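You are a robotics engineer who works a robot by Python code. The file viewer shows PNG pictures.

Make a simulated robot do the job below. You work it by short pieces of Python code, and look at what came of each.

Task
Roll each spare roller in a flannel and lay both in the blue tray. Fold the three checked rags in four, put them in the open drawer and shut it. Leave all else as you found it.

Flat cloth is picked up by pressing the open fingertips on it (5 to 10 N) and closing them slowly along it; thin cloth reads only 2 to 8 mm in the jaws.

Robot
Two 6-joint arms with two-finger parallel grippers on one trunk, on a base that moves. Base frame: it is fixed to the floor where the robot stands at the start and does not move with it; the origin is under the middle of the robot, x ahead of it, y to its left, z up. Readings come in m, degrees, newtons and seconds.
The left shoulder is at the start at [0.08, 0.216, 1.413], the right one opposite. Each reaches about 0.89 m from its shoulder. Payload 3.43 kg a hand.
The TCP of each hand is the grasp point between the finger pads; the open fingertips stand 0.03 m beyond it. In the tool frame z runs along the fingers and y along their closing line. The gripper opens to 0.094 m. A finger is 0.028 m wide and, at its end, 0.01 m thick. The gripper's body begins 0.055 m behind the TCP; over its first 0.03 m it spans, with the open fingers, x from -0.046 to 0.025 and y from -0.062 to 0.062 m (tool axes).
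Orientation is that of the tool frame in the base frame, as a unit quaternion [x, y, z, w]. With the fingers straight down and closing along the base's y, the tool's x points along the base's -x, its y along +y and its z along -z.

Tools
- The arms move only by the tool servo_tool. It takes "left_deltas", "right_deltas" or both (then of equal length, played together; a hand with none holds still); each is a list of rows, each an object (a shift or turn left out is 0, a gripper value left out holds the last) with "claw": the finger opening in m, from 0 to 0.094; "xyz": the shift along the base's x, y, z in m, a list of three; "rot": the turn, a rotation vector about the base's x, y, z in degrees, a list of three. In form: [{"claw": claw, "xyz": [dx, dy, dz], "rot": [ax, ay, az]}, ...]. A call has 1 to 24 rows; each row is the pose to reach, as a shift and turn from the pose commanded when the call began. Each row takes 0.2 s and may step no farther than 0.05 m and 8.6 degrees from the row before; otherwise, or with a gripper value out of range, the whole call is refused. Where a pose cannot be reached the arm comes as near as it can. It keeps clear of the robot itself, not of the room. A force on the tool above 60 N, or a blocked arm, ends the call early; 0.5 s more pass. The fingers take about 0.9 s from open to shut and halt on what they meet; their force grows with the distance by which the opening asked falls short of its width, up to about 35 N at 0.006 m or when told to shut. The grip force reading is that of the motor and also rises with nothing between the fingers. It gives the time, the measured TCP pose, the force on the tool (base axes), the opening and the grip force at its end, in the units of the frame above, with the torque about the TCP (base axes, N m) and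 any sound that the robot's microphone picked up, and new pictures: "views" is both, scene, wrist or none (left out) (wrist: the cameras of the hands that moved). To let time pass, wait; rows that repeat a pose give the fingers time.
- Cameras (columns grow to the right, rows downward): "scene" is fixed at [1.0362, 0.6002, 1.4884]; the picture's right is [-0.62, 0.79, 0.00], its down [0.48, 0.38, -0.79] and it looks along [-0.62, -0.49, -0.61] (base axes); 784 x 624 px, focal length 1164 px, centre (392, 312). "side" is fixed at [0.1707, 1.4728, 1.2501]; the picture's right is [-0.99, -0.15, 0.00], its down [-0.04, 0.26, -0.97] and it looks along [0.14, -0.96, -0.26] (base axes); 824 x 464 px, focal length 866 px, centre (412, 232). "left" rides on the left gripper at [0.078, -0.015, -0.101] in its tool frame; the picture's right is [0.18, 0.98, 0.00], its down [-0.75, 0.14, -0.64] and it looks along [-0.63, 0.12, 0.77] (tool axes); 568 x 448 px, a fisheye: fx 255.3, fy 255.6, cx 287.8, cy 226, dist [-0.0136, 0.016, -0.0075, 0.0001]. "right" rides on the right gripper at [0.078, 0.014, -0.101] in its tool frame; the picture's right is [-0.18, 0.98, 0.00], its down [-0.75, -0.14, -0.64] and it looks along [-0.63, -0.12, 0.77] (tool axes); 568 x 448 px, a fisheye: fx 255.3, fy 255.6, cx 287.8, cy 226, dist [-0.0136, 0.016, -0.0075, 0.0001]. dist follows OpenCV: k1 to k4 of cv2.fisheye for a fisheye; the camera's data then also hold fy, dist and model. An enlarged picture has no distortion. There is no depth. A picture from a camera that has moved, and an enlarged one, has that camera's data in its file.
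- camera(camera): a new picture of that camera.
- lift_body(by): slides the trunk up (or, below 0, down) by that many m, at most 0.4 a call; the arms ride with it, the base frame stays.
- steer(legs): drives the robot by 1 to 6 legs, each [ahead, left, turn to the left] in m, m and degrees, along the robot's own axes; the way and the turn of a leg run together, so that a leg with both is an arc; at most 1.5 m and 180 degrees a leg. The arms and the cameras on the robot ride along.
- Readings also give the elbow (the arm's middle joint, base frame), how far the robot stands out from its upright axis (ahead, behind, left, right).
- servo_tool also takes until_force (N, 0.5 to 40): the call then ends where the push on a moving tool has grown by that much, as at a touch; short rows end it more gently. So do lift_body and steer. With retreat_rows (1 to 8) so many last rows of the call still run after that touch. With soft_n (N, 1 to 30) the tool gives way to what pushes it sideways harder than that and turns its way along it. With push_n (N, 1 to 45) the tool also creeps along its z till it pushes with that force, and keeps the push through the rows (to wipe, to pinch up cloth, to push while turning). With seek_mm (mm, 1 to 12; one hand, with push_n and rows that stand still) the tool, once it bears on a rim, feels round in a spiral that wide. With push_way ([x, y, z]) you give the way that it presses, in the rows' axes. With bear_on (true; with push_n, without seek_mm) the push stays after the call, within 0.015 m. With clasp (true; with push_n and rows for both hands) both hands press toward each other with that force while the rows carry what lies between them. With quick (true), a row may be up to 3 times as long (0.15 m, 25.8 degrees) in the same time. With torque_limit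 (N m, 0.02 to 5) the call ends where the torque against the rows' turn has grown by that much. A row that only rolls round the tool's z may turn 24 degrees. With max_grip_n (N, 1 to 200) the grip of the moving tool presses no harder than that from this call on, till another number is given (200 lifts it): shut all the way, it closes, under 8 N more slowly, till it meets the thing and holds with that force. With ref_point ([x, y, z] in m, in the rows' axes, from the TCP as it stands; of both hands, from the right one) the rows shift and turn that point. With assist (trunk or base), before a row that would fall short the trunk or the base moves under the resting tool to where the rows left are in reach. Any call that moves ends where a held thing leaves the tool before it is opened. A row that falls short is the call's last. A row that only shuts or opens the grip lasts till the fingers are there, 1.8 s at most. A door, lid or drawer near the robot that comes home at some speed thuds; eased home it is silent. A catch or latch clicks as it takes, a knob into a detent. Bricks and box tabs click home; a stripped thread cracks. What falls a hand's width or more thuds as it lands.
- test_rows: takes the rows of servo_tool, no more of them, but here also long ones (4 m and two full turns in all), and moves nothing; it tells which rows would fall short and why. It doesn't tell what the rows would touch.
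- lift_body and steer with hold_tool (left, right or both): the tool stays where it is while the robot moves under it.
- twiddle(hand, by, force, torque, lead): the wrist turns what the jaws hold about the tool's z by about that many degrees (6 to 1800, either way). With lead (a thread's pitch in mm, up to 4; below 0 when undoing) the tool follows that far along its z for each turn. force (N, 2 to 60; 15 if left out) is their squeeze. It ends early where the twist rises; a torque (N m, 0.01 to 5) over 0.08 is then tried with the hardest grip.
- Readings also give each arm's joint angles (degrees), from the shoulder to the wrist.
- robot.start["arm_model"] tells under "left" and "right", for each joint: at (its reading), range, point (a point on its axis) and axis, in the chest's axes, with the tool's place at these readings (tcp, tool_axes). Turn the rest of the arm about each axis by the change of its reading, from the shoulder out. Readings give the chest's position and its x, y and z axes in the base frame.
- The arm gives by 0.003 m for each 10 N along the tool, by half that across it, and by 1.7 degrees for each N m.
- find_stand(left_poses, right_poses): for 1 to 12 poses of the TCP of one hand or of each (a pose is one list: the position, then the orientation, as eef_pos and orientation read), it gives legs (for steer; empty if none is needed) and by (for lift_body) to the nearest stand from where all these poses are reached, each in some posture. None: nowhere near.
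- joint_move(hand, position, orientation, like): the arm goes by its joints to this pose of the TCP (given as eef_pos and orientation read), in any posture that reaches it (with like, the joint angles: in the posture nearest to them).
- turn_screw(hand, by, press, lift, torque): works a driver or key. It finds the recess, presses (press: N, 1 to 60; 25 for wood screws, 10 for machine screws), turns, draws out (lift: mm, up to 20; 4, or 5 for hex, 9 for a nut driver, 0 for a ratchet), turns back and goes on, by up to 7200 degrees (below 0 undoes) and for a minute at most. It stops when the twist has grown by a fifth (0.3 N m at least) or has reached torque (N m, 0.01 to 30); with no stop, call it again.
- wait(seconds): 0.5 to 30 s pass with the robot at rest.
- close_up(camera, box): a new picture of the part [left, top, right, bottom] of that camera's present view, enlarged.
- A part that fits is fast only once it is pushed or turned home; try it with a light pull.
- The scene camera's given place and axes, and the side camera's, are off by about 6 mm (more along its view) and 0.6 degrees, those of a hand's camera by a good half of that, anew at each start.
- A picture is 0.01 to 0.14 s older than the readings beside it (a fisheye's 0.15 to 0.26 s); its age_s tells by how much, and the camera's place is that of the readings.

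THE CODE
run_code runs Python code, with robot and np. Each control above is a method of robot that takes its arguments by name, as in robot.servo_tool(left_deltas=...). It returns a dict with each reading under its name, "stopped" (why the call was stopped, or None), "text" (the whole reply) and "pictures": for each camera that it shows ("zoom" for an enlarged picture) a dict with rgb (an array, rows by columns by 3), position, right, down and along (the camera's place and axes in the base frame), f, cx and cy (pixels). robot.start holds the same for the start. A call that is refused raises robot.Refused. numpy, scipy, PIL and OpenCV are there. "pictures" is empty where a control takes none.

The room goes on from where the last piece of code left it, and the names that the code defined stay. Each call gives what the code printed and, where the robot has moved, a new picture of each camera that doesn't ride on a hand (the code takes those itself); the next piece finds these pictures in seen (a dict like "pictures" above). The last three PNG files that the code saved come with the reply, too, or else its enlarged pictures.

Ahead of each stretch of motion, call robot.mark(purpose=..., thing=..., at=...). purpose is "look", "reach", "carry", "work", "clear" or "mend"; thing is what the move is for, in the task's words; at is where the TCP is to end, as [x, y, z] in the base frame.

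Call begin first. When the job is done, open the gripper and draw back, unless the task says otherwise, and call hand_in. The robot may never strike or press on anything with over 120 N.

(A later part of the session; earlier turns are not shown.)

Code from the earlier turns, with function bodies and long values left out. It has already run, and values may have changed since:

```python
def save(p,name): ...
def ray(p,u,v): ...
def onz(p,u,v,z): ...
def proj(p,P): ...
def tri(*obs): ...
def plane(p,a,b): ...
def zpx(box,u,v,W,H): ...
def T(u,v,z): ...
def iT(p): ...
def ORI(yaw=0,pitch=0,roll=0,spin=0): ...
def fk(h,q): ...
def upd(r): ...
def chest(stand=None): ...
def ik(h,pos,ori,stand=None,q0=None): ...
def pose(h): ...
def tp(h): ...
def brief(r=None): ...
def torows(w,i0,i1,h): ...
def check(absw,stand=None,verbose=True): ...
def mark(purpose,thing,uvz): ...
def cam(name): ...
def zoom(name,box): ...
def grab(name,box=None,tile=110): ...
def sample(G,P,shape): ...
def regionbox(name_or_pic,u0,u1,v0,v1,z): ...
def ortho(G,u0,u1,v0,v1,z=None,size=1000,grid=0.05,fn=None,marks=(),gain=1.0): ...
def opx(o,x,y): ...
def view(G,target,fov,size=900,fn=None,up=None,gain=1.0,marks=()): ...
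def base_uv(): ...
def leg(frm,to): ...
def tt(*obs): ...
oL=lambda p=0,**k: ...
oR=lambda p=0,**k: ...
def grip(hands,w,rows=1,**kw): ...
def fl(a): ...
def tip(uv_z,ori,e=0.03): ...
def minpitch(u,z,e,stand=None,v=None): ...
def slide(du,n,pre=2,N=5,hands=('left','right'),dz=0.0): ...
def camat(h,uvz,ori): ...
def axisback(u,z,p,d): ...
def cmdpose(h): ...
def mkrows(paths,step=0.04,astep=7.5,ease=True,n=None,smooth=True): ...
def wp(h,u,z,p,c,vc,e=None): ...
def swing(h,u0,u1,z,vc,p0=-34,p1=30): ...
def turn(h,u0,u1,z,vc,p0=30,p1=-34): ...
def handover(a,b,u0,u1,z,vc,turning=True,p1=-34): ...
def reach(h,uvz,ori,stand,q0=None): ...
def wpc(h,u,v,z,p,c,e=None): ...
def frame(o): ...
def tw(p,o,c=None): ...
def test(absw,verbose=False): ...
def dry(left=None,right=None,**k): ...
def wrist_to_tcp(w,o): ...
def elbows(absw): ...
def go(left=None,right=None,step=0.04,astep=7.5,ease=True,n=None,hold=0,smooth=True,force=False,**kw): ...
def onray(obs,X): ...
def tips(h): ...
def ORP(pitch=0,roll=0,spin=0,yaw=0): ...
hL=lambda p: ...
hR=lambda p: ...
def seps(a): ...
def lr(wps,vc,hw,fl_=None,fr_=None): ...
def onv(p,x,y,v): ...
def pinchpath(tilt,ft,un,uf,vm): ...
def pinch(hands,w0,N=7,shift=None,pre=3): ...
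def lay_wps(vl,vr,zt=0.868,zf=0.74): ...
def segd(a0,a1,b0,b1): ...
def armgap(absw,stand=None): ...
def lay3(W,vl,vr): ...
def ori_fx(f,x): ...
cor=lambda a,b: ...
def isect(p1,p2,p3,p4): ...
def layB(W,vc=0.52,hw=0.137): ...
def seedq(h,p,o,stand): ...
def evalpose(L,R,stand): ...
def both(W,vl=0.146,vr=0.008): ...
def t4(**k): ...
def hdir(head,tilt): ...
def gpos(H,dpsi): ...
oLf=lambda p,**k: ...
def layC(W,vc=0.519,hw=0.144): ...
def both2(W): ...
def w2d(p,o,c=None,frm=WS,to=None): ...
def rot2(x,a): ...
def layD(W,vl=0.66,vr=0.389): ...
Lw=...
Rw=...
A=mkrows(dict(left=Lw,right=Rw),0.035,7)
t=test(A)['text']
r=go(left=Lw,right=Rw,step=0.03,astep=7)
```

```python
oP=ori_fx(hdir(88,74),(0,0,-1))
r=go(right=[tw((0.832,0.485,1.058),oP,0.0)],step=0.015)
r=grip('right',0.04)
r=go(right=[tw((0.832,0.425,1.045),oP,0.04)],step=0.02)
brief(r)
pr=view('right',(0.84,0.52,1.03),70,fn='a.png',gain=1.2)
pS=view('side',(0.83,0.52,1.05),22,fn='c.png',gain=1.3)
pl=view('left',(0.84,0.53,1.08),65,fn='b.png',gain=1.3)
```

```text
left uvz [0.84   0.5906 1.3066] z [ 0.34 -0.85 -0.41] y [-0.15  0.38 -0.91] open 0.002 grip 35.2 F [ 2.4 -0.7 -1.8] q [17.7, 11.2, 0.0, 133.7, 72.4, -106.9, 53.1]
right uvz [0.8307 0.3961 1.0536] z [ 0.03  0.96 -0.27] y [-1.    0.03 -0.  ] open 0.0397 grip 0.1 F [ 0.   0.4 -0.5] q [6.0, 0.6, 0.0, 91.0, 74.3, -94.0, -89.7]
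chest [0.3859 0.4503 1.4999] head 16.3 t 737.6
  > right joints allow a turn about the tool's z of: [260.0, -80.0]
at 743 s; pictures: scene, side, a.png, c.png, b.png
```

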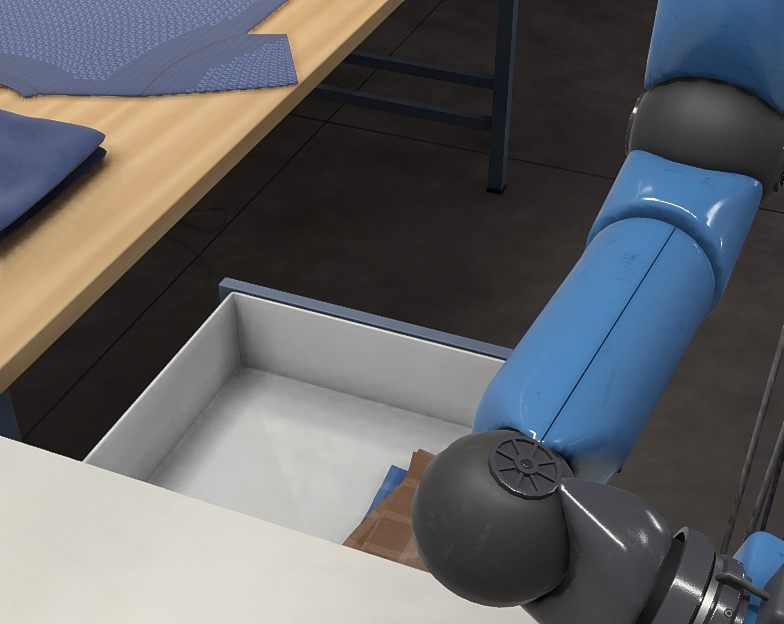

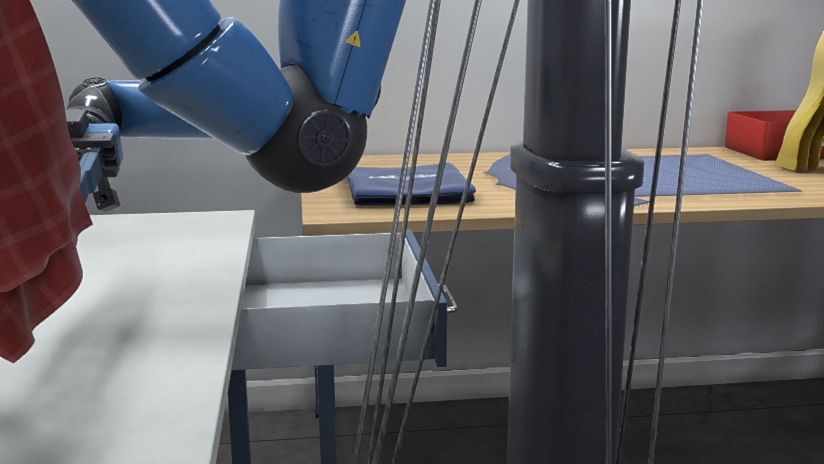

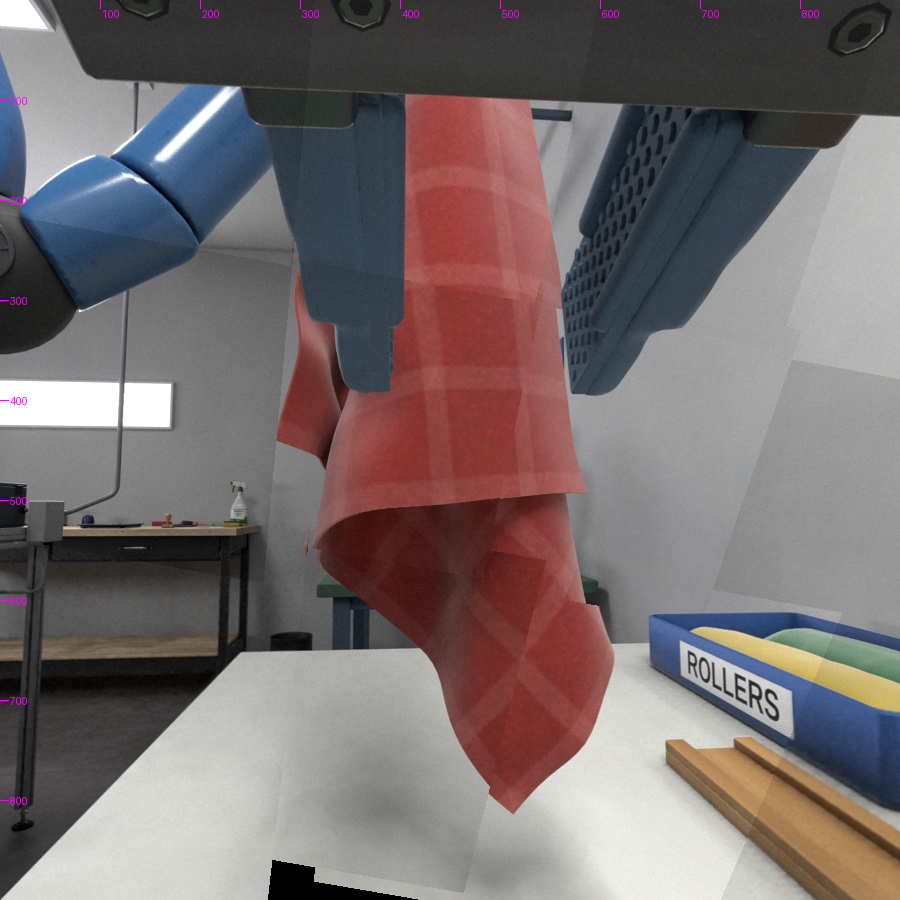

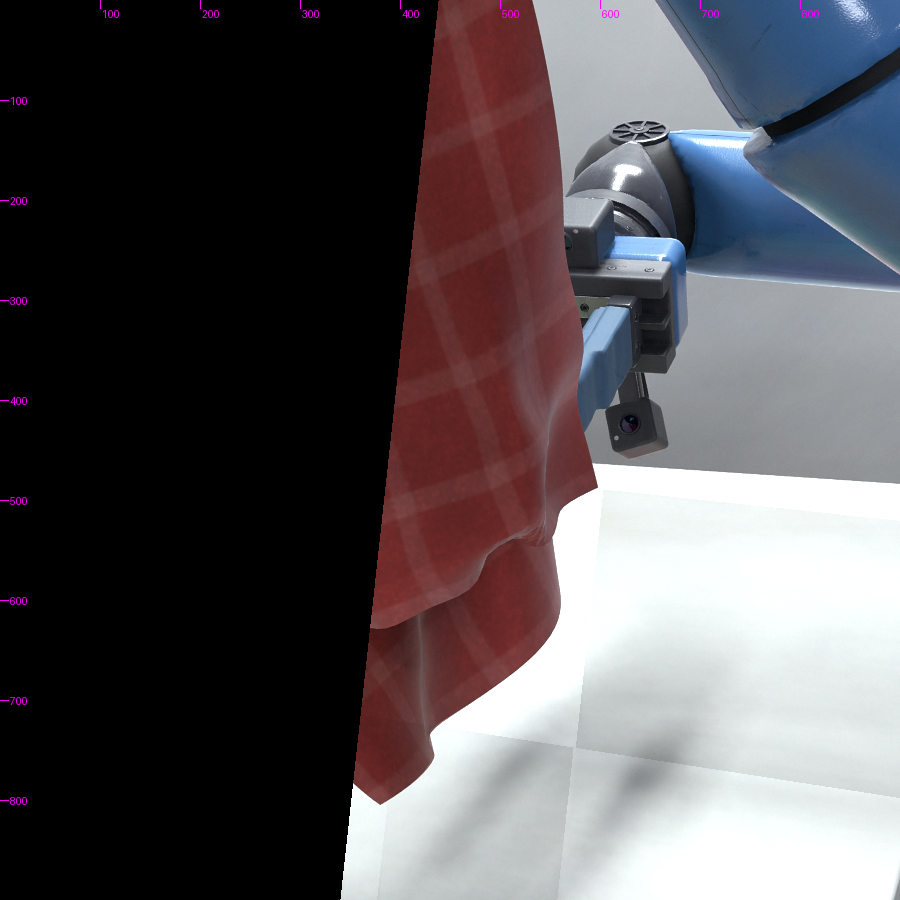

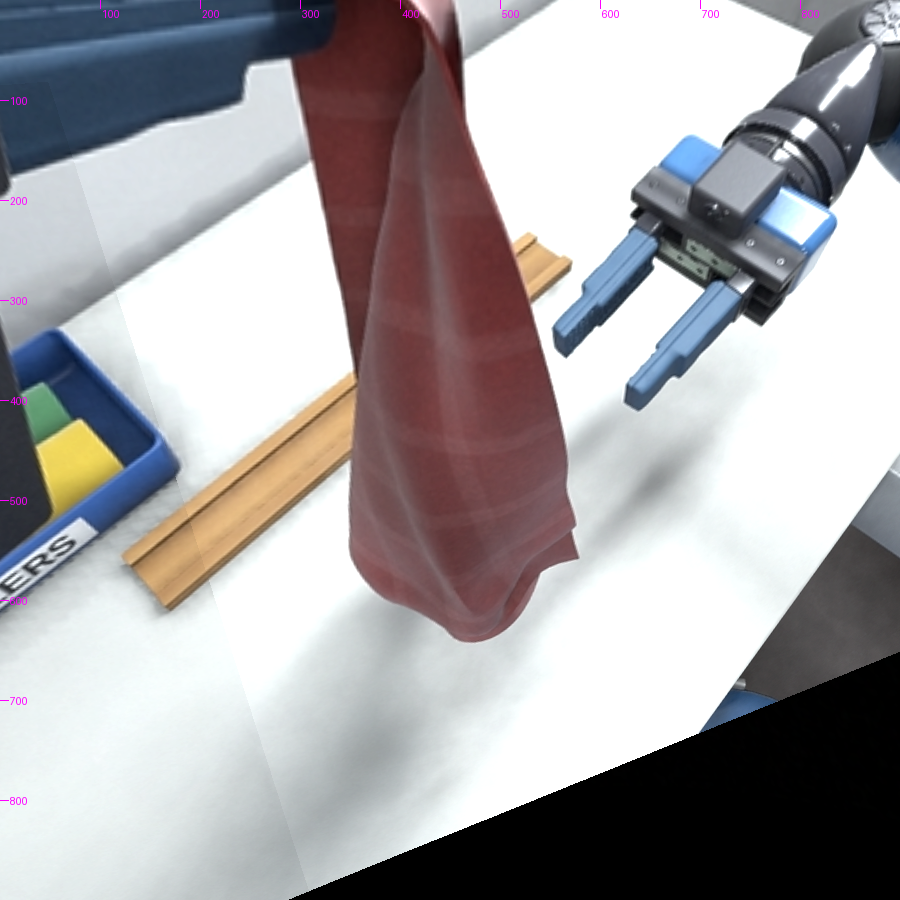

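```python
pr=view('right',(0.83,0.54,1.02),62,fn='a.png',gain=1.3)
pS=view('side',(0.81,0.56,1.02),15,fn='c.png',gain=1.4)
pl=view('left',(0.82,0.55,1.02),45,fn='b.png',gain=1.3)
```

```text
at 743 s; pictures: a.png, c.png, b.png
```

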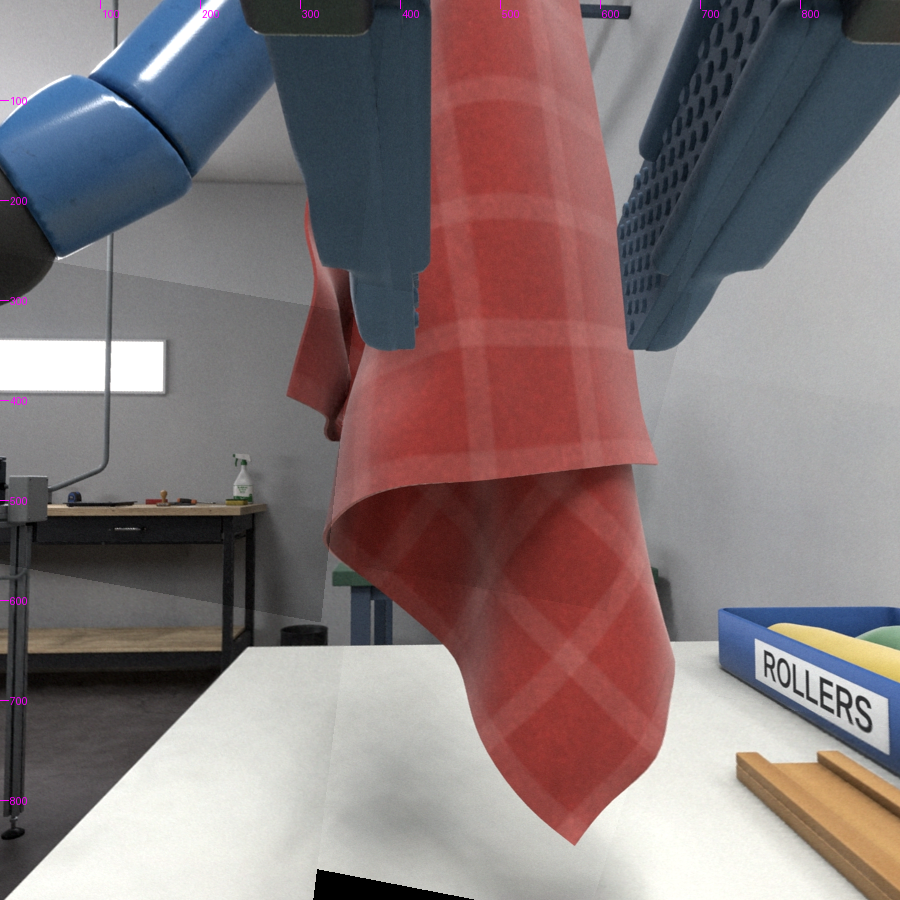

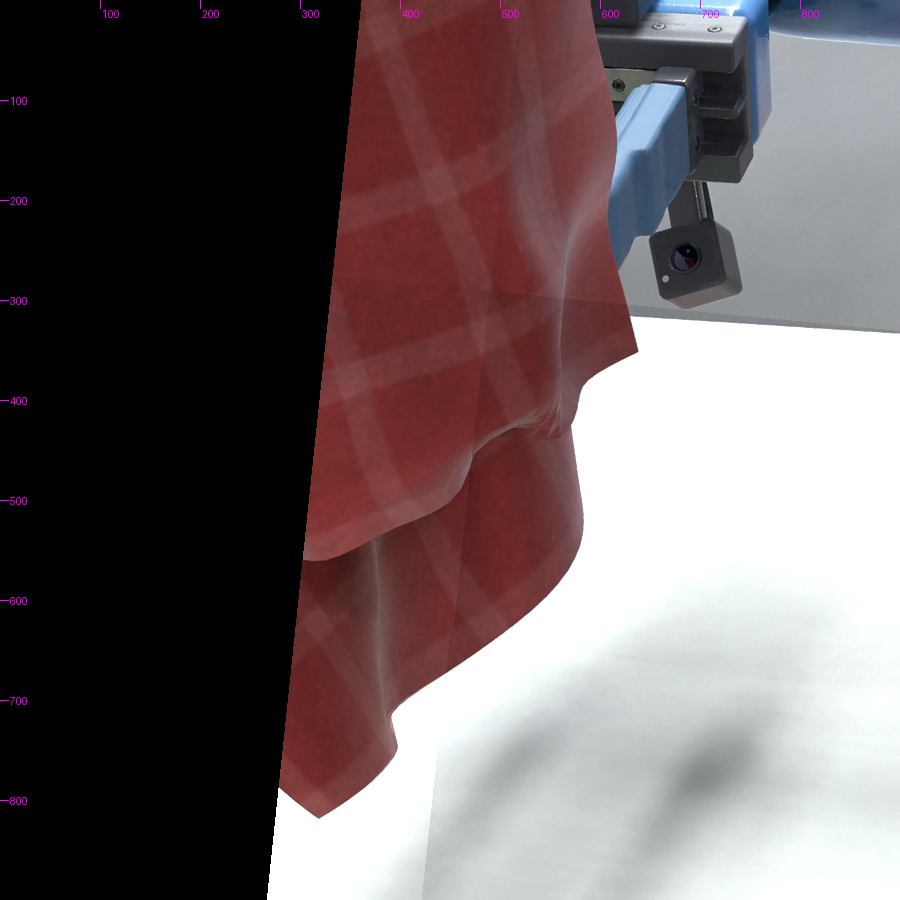

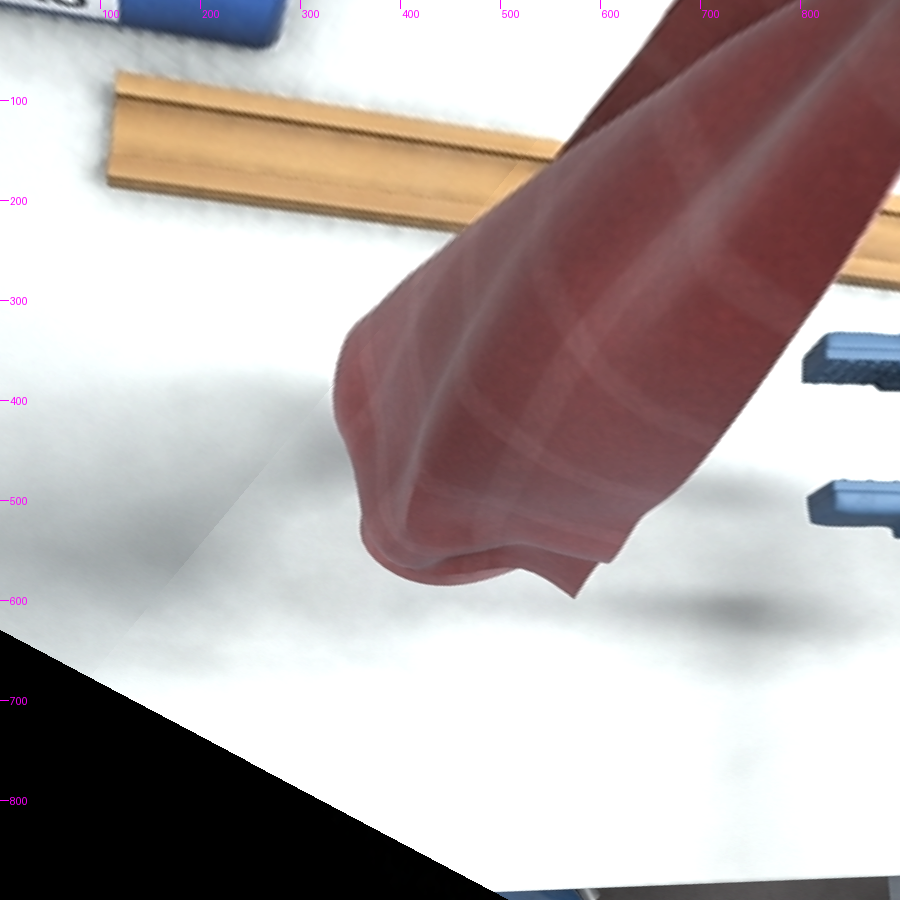

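```python
print('A1',tt((pr,288,396),(pS,638,351),(pl,575,598)))
print('A1 hem up',tt((pr,314,270),(pS,608,215)),tt((pr,305,215),(pS,616,155)))
print('A1 side',tt((pr,325,415),(pS,583,386)),tt((pr,335,440),(pS,556,436)))
print('A3 bend',tt((pr,328,540),(pS,584,520)))
print('tail',tt((pr,575,845),(pS,318,818)))
pr2=view('right',(0.79,0.53,1.045),22,fn='a.png',gain=1.5)
```

```text
A1 (array([0.7732, 0.5134, 1.0364]), array([0.0043, 0.0016, 0.0031]))
A1 hem up (array([0.7888, 0.4807, 1.0665]), array([0.0004, 0.0004])) (array([0.7849, 0.4894, 1.0848]), array([0.0005, 0.0005]))
A1 side (array([0.7876, 0.5154, 1.0287]), array([0.0016, 0.0016])) (array([0.7879, 0.5435, 1.0224]), array([0.0019, 0.0019]))
A3 bend (array([0.7887, 0.5107, 0.99  ]), array([0.0019, 0.0019]))
tail (array([0.865 , 0.5101, 0.896 ]), array([0.0019, 0.0019]))
at 743 s; pictures: a.png
```

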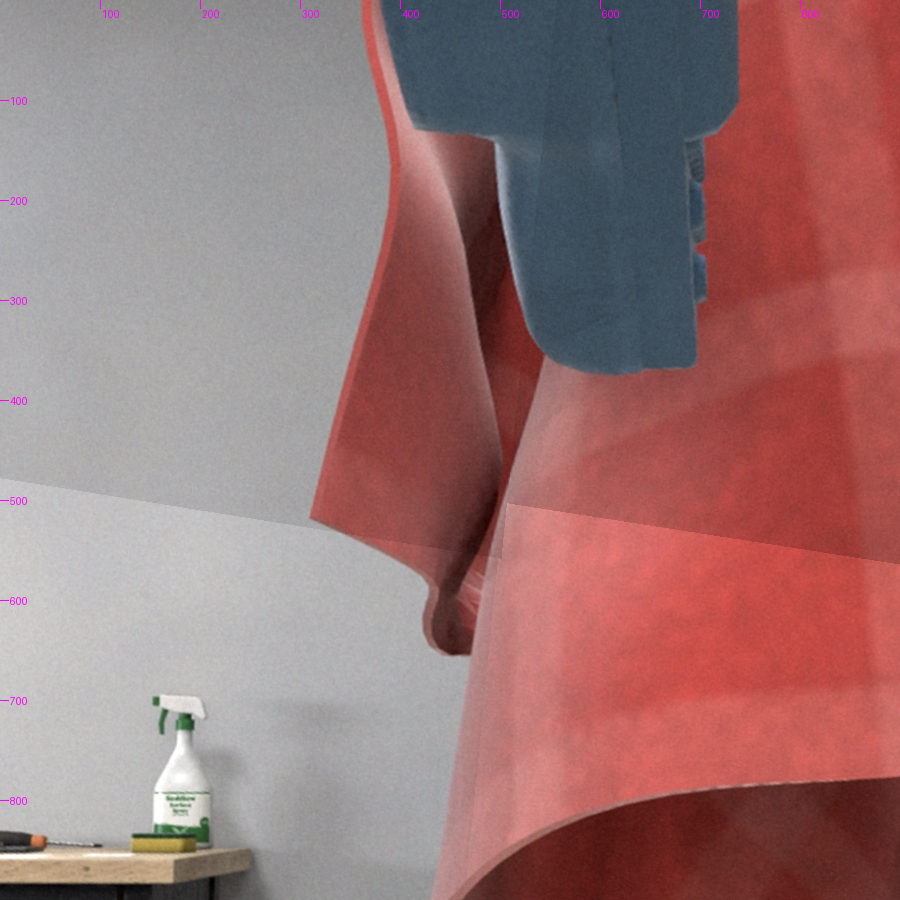

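```python
A1=np.array([0.7735,0.513,1.037])
for hd in (50,58,66):
  for tl in (72,80):
    oP=ori_fx(hdir(hd,tl),(0,0,-1));d=hdir(hd,90);nn=np.array([-d[1],d[0],0])
    Rw=[tw((0.77,0.43,1.055),ori_fx(hdir((hd+88)/2,tl),(0,0,-1)),0.03),tw(A1-0.035*d+0.007*nn+[0,0,0.022],oP,0.03),tw(A1+0.02*d+0.007*nn+[0,0,0.012],oP,0.03)]
    A=mkrows(dict(right=Rw),0.02,6)
    print(hd,tl,test(A)['text'][:150]);check(A);
elbows(A)
```

```text
50 72 every row is in reach
right rows 12 maxerr 0.0 bad [] qmin [-36.5 -31.5   0.   91.   33.9 -94.  -89.7] qmax [  6.2   0.6   0.  120.9  74.2 -23.  -35.9] maxdq 14.6
50 80 every row is in reach
right rows 12 maxerr 0.0 bad [] qmin [-35.9 -31.7   0.   91.   68.  -94.  -90. ] qmax [  6.8   0.6   0.  115.3  81.7 -14.7 -69.8] maxdq 17.1
58 72 every row is in reach
right rows 11 maxerr 0.0 bad [] qmin [-29.2 -28.3   0.   91.   53.6 -94.  -89.7] qmax [  6.2   0.6   0.  119.2  74.2 -34.4 -57.8] maxdq 13.2
58 80 every row is in reach
right rows 11 maxerr 0.0 bad [] qmin [-28.2 -28.5   0.   91.   74.2 -94.  -90.1] qmax [  7.    0.6   0.  113.6  80.9 -29.9 -80.7] maxdq 14.2
66 72 every row is in reach
right rows 11 maxerr 0.0 bad [] qmin [-23.3 -24.3   0.   91.   62.1 -94.  -89.7] qmax [  6.3   0.6   0.  116.8  74.2 -46.6 -68.3] maxdq 10.1
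66 80 every row is in reach
right rows 11 maxerr 0.0 bad [] qmin [-22.  -24.4   0.   91.   74.2 -94.  -90.3] qmax [  7.2   0.6   0.  111.1  80.3 -44.  -84.4] maxdq 10.6
right elbow radius [0.251, 0.241, 0.226, 0.216, 0.209, 0.208, 0.217, 0.233, 0.245, 0.249, 0.248, 0.247]
at 743 s; pictures: scene, side
```

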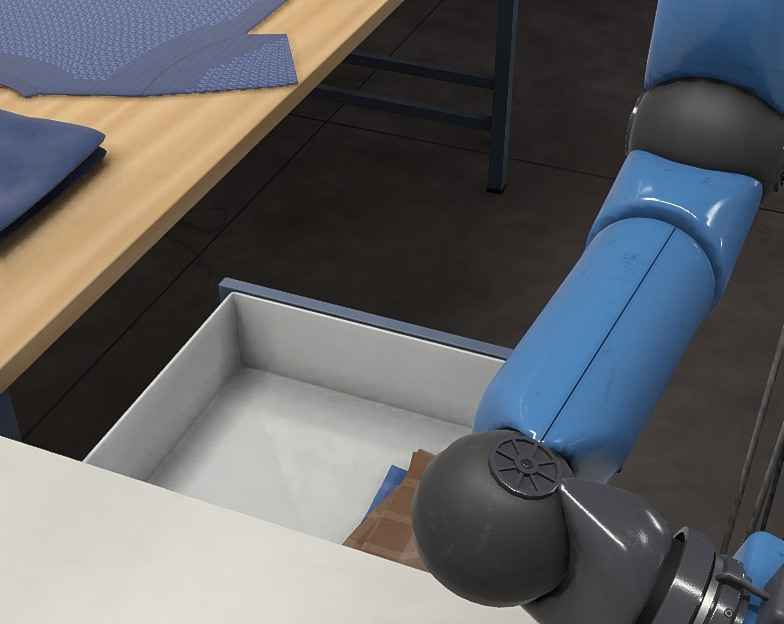

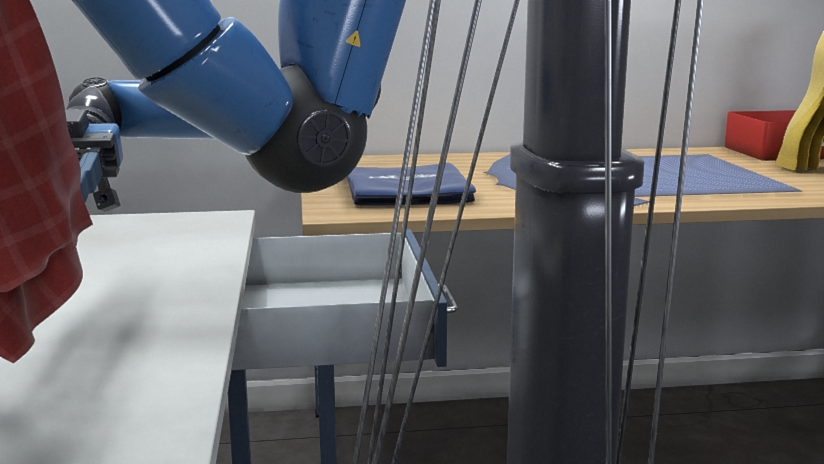

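```python
hd,tl=58,76
oP=ori_fx(hdir(hd,tl),(0,0,-1));d=hdir(hd,90);nn=np.array([-d[1],d[0],0])
mark('mend','red checked rag',tuple(A1))
r=go(right=[tw((0.775,0.435,1.053),ori_fx(hdir((hd+88)/2,tl),(0,0,-1)),0.03),tw(A1-0.04*d+0.007*nn+[0,0,0.021],oP,0.03)],step=0.022,astep=6)
brief(r)
c0=(0.778,0.518,1.045)
pr=view('right',c0,45,fn='a.png',gain=1.4)
pS=view('side',c0,9,fn='c.png',gain=1.4)
pl=view('left',c0,30,fn='b.png',gain=1.3)
```

```text
left uvz [0.8405 0.59   1.3068] z [ 0.34 -0.85 -0.41] y [-0.15  0.38 -0.91] open 0.002 grip 35.0 F [ 2.  -1.8 -1.6] q [17.6, 11.2, 0.0, 133.6, 72.4, -106.9, 53.1]
right uvz [0.7316 0.4581 1.0655] z [ 0.51  0.82 -0.24] y [-0.85  0.53  0.  ] open 0.0299 grip 0.1 F [ 1.8  0.6 -1.6] q [-18.6, -29.6, 0.0, 116.8, 71.9, -40.4, -77.5]
chest [0.386  0.4501 1.4999] head 16.3 t 744.6
  > right joints allow a turn about the tool's z of: [250.0, -90.0]
at 746 s; pictures: scene, side, a.png, c.png, b.png
```

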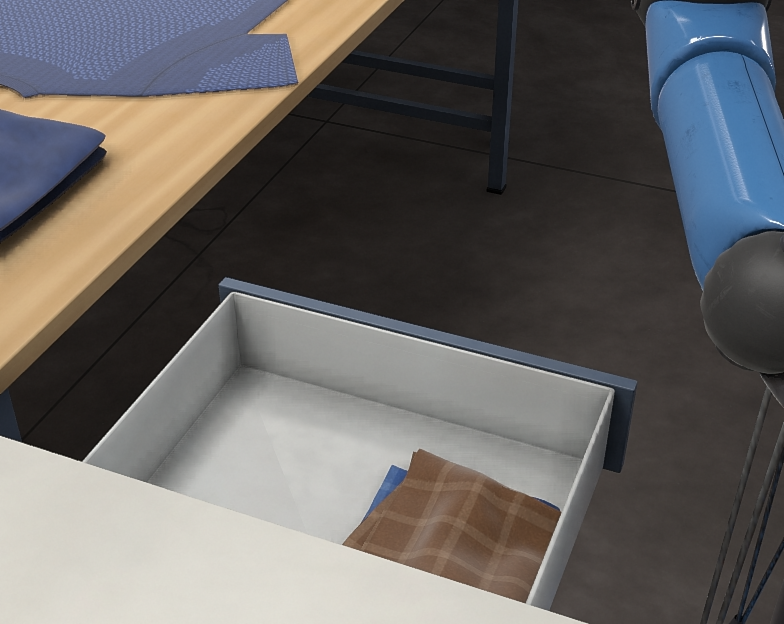

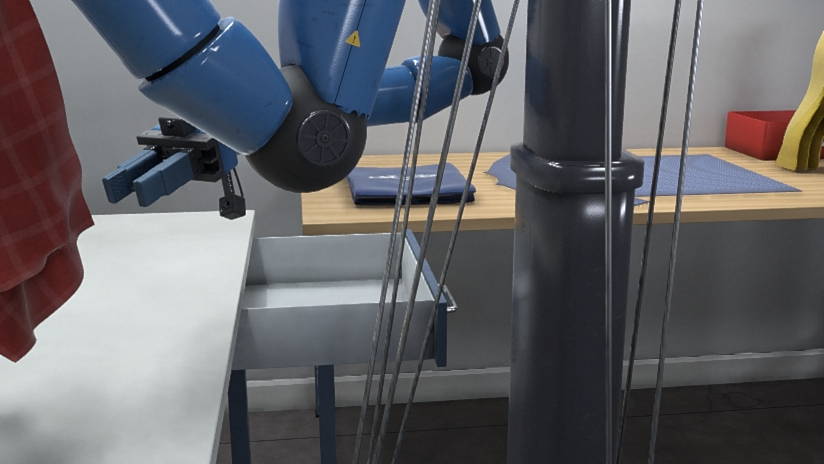

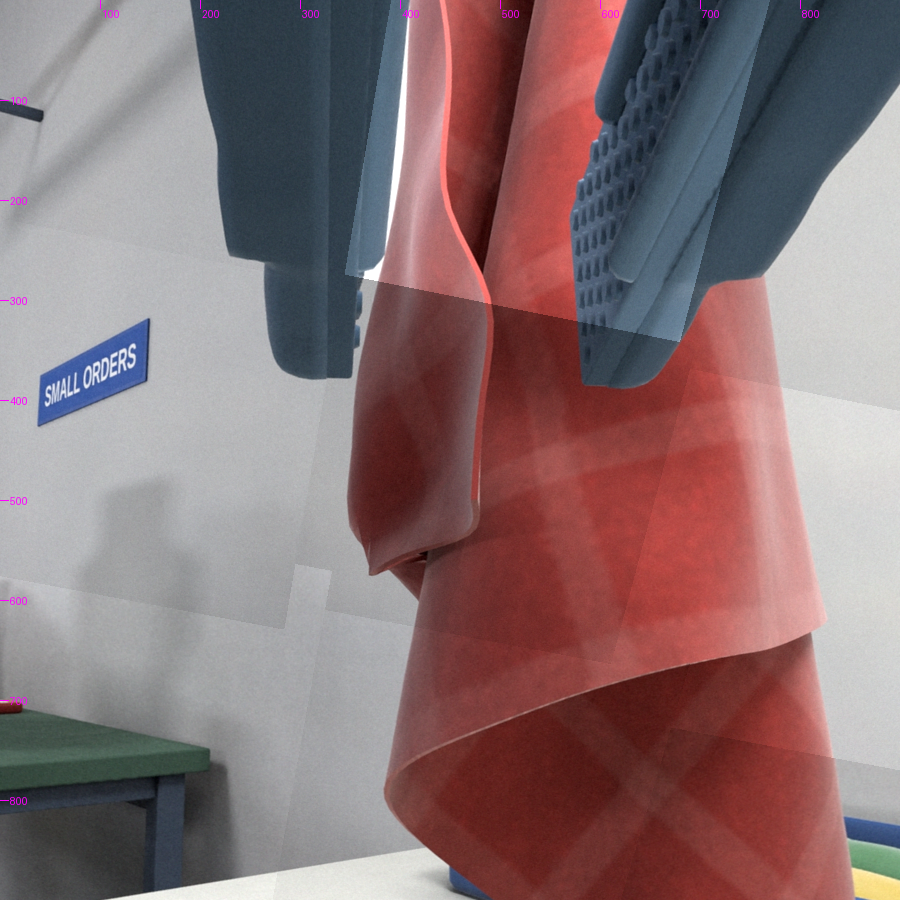

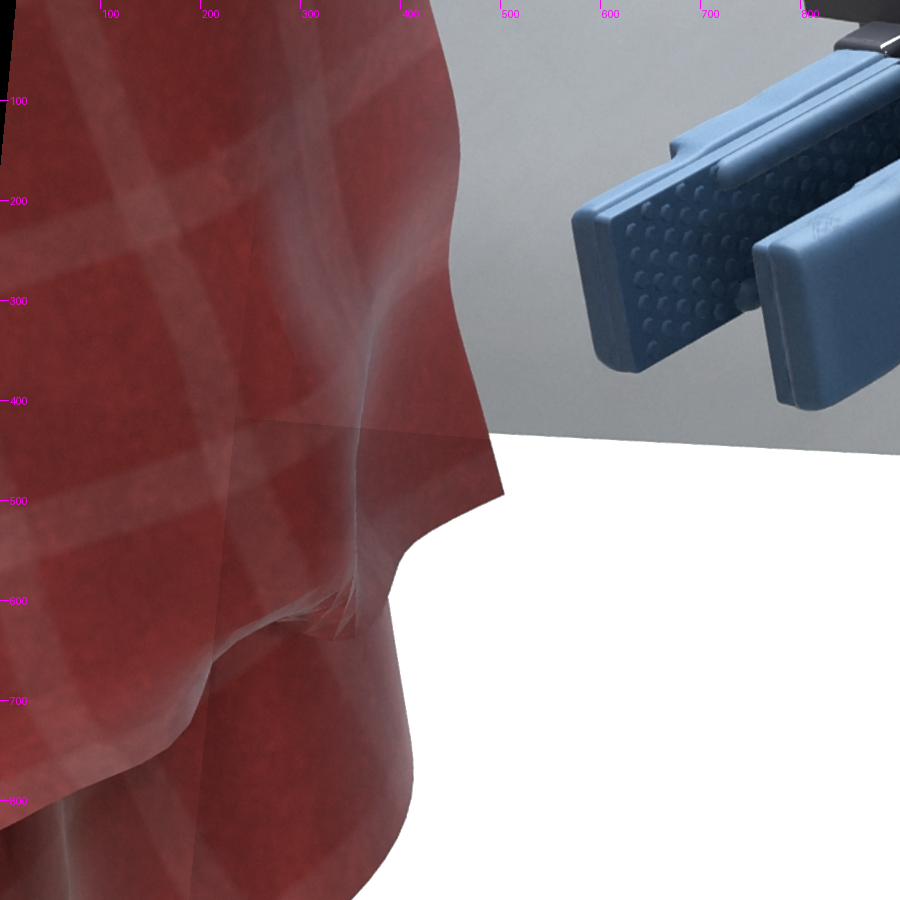

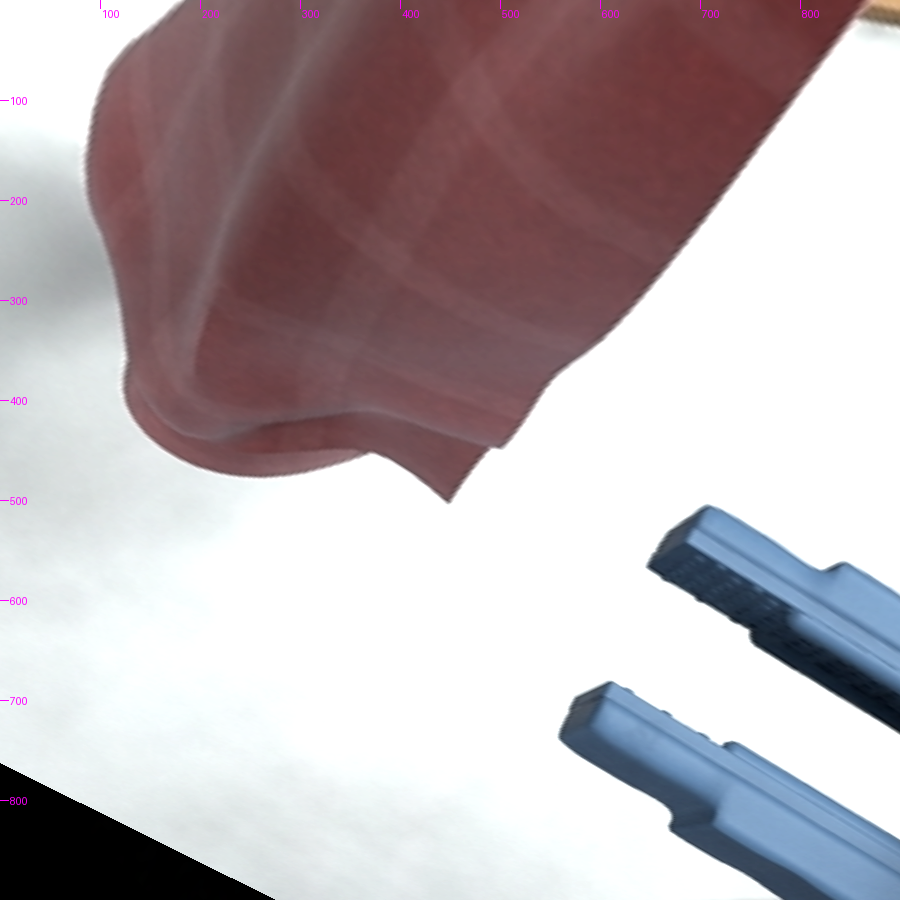

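```python
A1,e=tt((pr,474,502),(pS,504,494),(pl,449,502));print(A1,e,tt((pr,474,502),(pl,449,502)))
B1,e=tt((pr,490,310),(pS,450,280));print(B1,e)
print(tt((pr,476,530),(pS,408,550)),tt((pr,370,575),(pS,350,637)))
# camera offsets checked on the finger itself
print('finger',tt((pl,650,566),(pS,636,372)),tips('right')-0.015*nn+0.014*iT(oP.apply([1,0,0])))
A1=tt((pr,474,502),(pl,449,502))[0]
g1=A1+0.019*d+0.004*nn+[0,0,0.009]
r=go(right=[tw(g1,oP,0.03)],step=0.018)
brief(r)
pr=view('right',tuple(g1),50,fn='a.png',gain=1.4)
pS=view('side',tuple(g1),9,fn='c.png',gain=1.4)
pl=view('left',tuple(g1),30,fn='b.png',gain=1.3)
```

```text
[0.7716 0.5103 1.0346] [0.0043 0.0018 0.0047] (array([0.7718, 0.5103, 1.0331]), array([0.0044, 0.0044]))
[0.7802 0.5092 1.0699] [0.0004 0.0004]
(array([0.7846, 0.5192, 1.0299]), array([0.0011, 0.0011])) (array([0.7851, 0.5538, 1.0237]), array([0.0001, 0.0001]))
finger (array([0.756 , 0.4752, 1.0495]), array([0.001, 0.001])) [0.7579 0.472  1.0448]
left uvz [0.8403 0.5903 1.3069] z [ 0.34 -0.85 -0.41] y [-0.15  0.38 -0.91] open 0.002 grip 35.1 F [ 2.  -1.7 -1.6] q [17.6, 11.2, 0.0, 133.6, 72.4, -106.9, 53.1]
right uvz [0.7629 0.5041 1.0486] z [ 0.51  0.82 -0.24] y [-0.85  0.53 -0.  ] open 0.0299 grip 0.1 F [-1.3 -0.8 -0.8] q [-27.4, -21.7, 0.0, 109.1, 67.6, -32.2, -72.1]
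chest [0.3857 0.4504 1.4999] head 16.3 t 747.1
  > right joints allow a turn about the tool's z of: [240.0, -100.0]
at 748 s; pictures: scene, side, a.png, c.png, b.png
```

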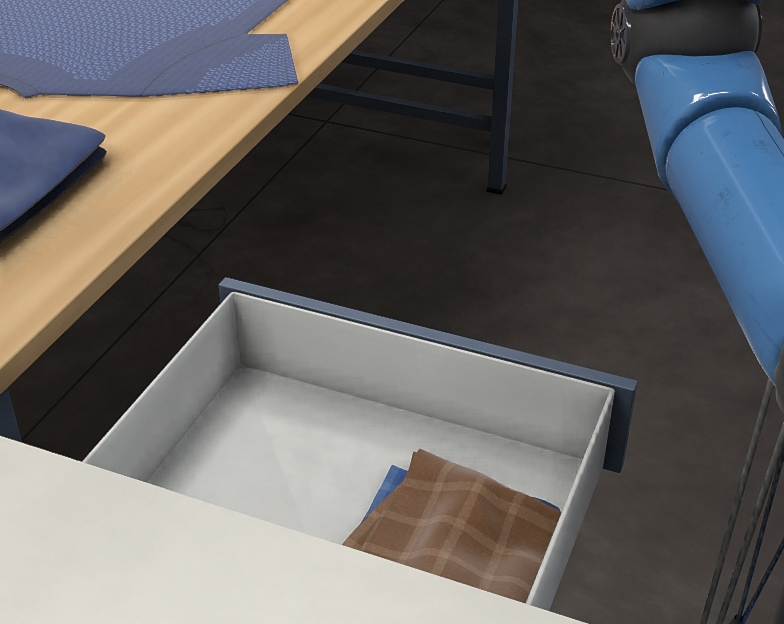

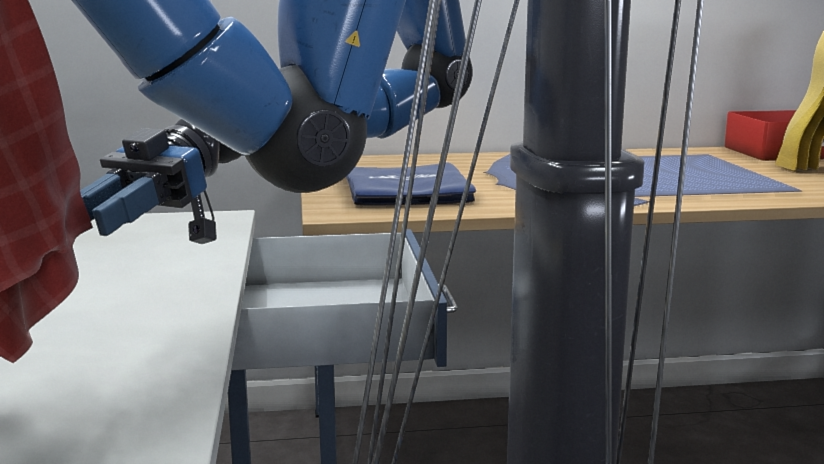

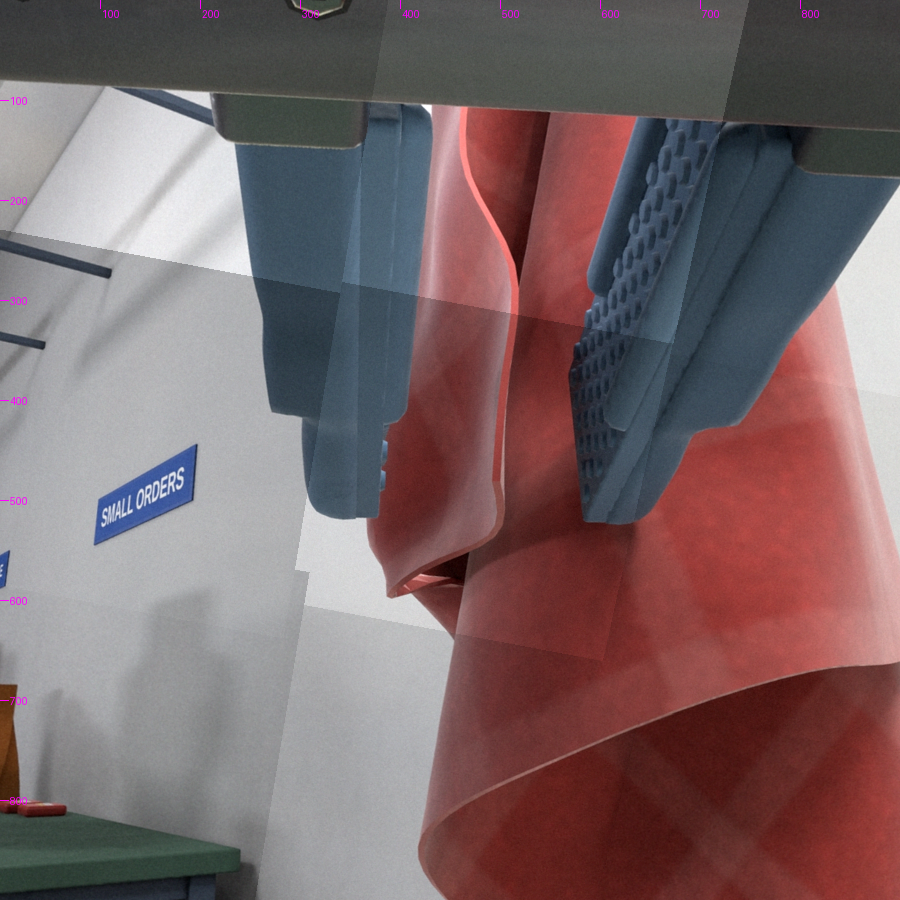

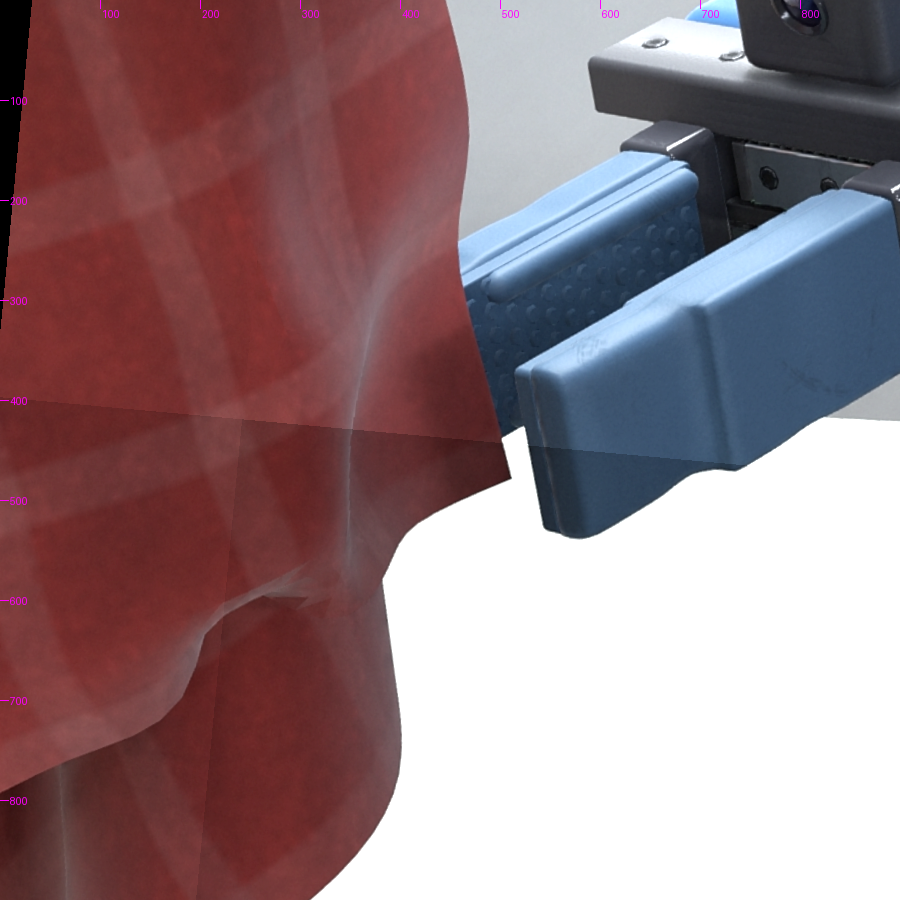

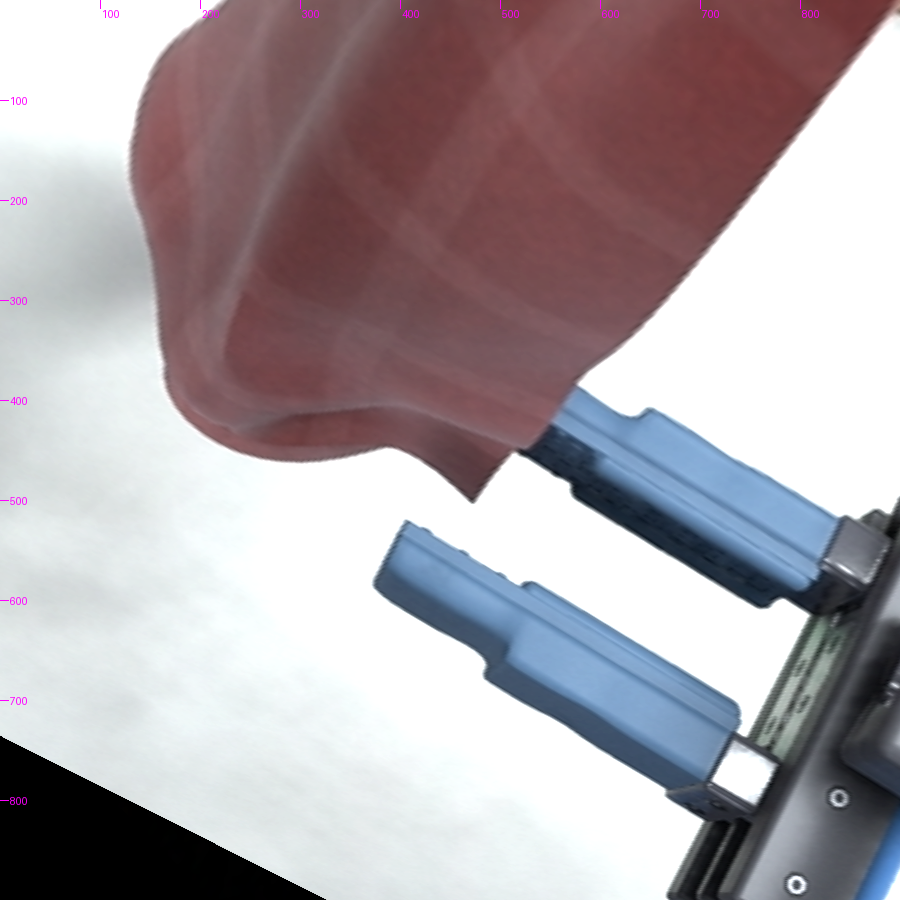

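```python
g2=g1+0.005*d+0.0*nn+[0,0,0.0]
r=go(right=[tw(g2,oP,0.03)],n=2)
r=grip('right',0.0)
brief(r)
Lw=[tw((0.865,0.585,1.285),ORI(yaw=-52,pitch=60,spin=90)),tw((0.90,0.63,1.245),ORI(yaw=-24,pitch=46,spin=90)),tw((0.93,0.66,1.19),ORI(pitch=34,roll=-3,spin=90))]
Rw=[tw((0.80,0.47,1.065),ori_fx(hdir(66,68),(0,0,-1))),tw((0.865,0.415,1.125),ORP(pitch=24,roll=36,spin=90)),tw((0.93,0.378,1.19),ORI(pitch=32,roll=3,spin=90))]
A=mkrows(dict(left=Lw,right=Rw),0.03,7)
t=test(A)['text'];print(t);check(A);elbows(A);print(armgap(A))
print([round(float(np.linalg.norm((a[0]+0.03*frame(a[1])[0])-(b_[0]+0.03*frame(b_[1])[0]))),3) for a,b_ in zip(A['left'],A['right'])])
pr=view('right',tuple(g1),50,fn='a.png',gain=1.4)
pS=view('side',tuple(g1),9,fn='c.png',gain=1.4)
```

```text
left uvz [0.8403 0.5903 1.3069] z [ 0.34 -0.85 -0.41] y [-0.15  0.38 -0.91] open 0.002 grip 35.3 F [ 2.  -1.7 -1.7] q [17.6, 11.2, 0.0, 133.6, 72.4, -106.9, 53.1]
right uvz [0.7659 0.5078 1.0499] z [ 0.52  0.82 -0.24] y [-0.85  0.53 -0.  ] open 0.002 grip 35.1 F [-1.2 -0.4 -0.9] q [-28.3, -21.2, 0.0, 109.0, 66.0, -31.1, -70.3]
chest [0.3857 0.4504 1.4999] head 16.3 t 749.4
  > right joints allow a turn about the tool's z of: [240.0, -100.0]
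every row is in reach
left rows 15 maxerr 0.0 bad [] qmin [   0.5    8.9    0.   130.7    3.  -108.8   53.1] qmax [  17.6   12.2    0.   142.6   72.3 -105.5   92.1] maxdq 6.7
right rows 15 maxerr 0.0 bad [] qmin [ -28.2  -21.1    0.   108.9   -9.3 -110.3  -76.4] qmax [ -5.2  16.5   0.  127.7  66.1 -31.3 -68.2] maxdq 13.9
left elbow radius [0.308, 0.305, 0.3, 0.295, 0.293, 0.292, 0.291, 0.289, 0.288, 0.287, 0.287, 0.287, 0.287, 0.288, 0.289, 0.29]
right elbow radius [0.261, 0.254, 0.238, 0.226, 0.223, 0.223, 0.225, 0.229, 0.235, 0.242, 0.248, 0.252, 0.256, 0.26, 0.265, 0.267]
[0.281, 0.28, 0.281, 0.282, 0.28, 0.278, 0.275, 0.274, 0.271, 0.27, 0.271, 0.271, 0.273, 0.277, 0.281, 0.284]
[0.263, 0.261, 0.258, 0.257, 0.254, 0.251, 0.249, 0.248, 0.247, 0.248, 0.25, 0.254, 0.26, 0.267, 0.277, 0.282]
at 750 s; pictures: scene, side, a.png, c.png
```

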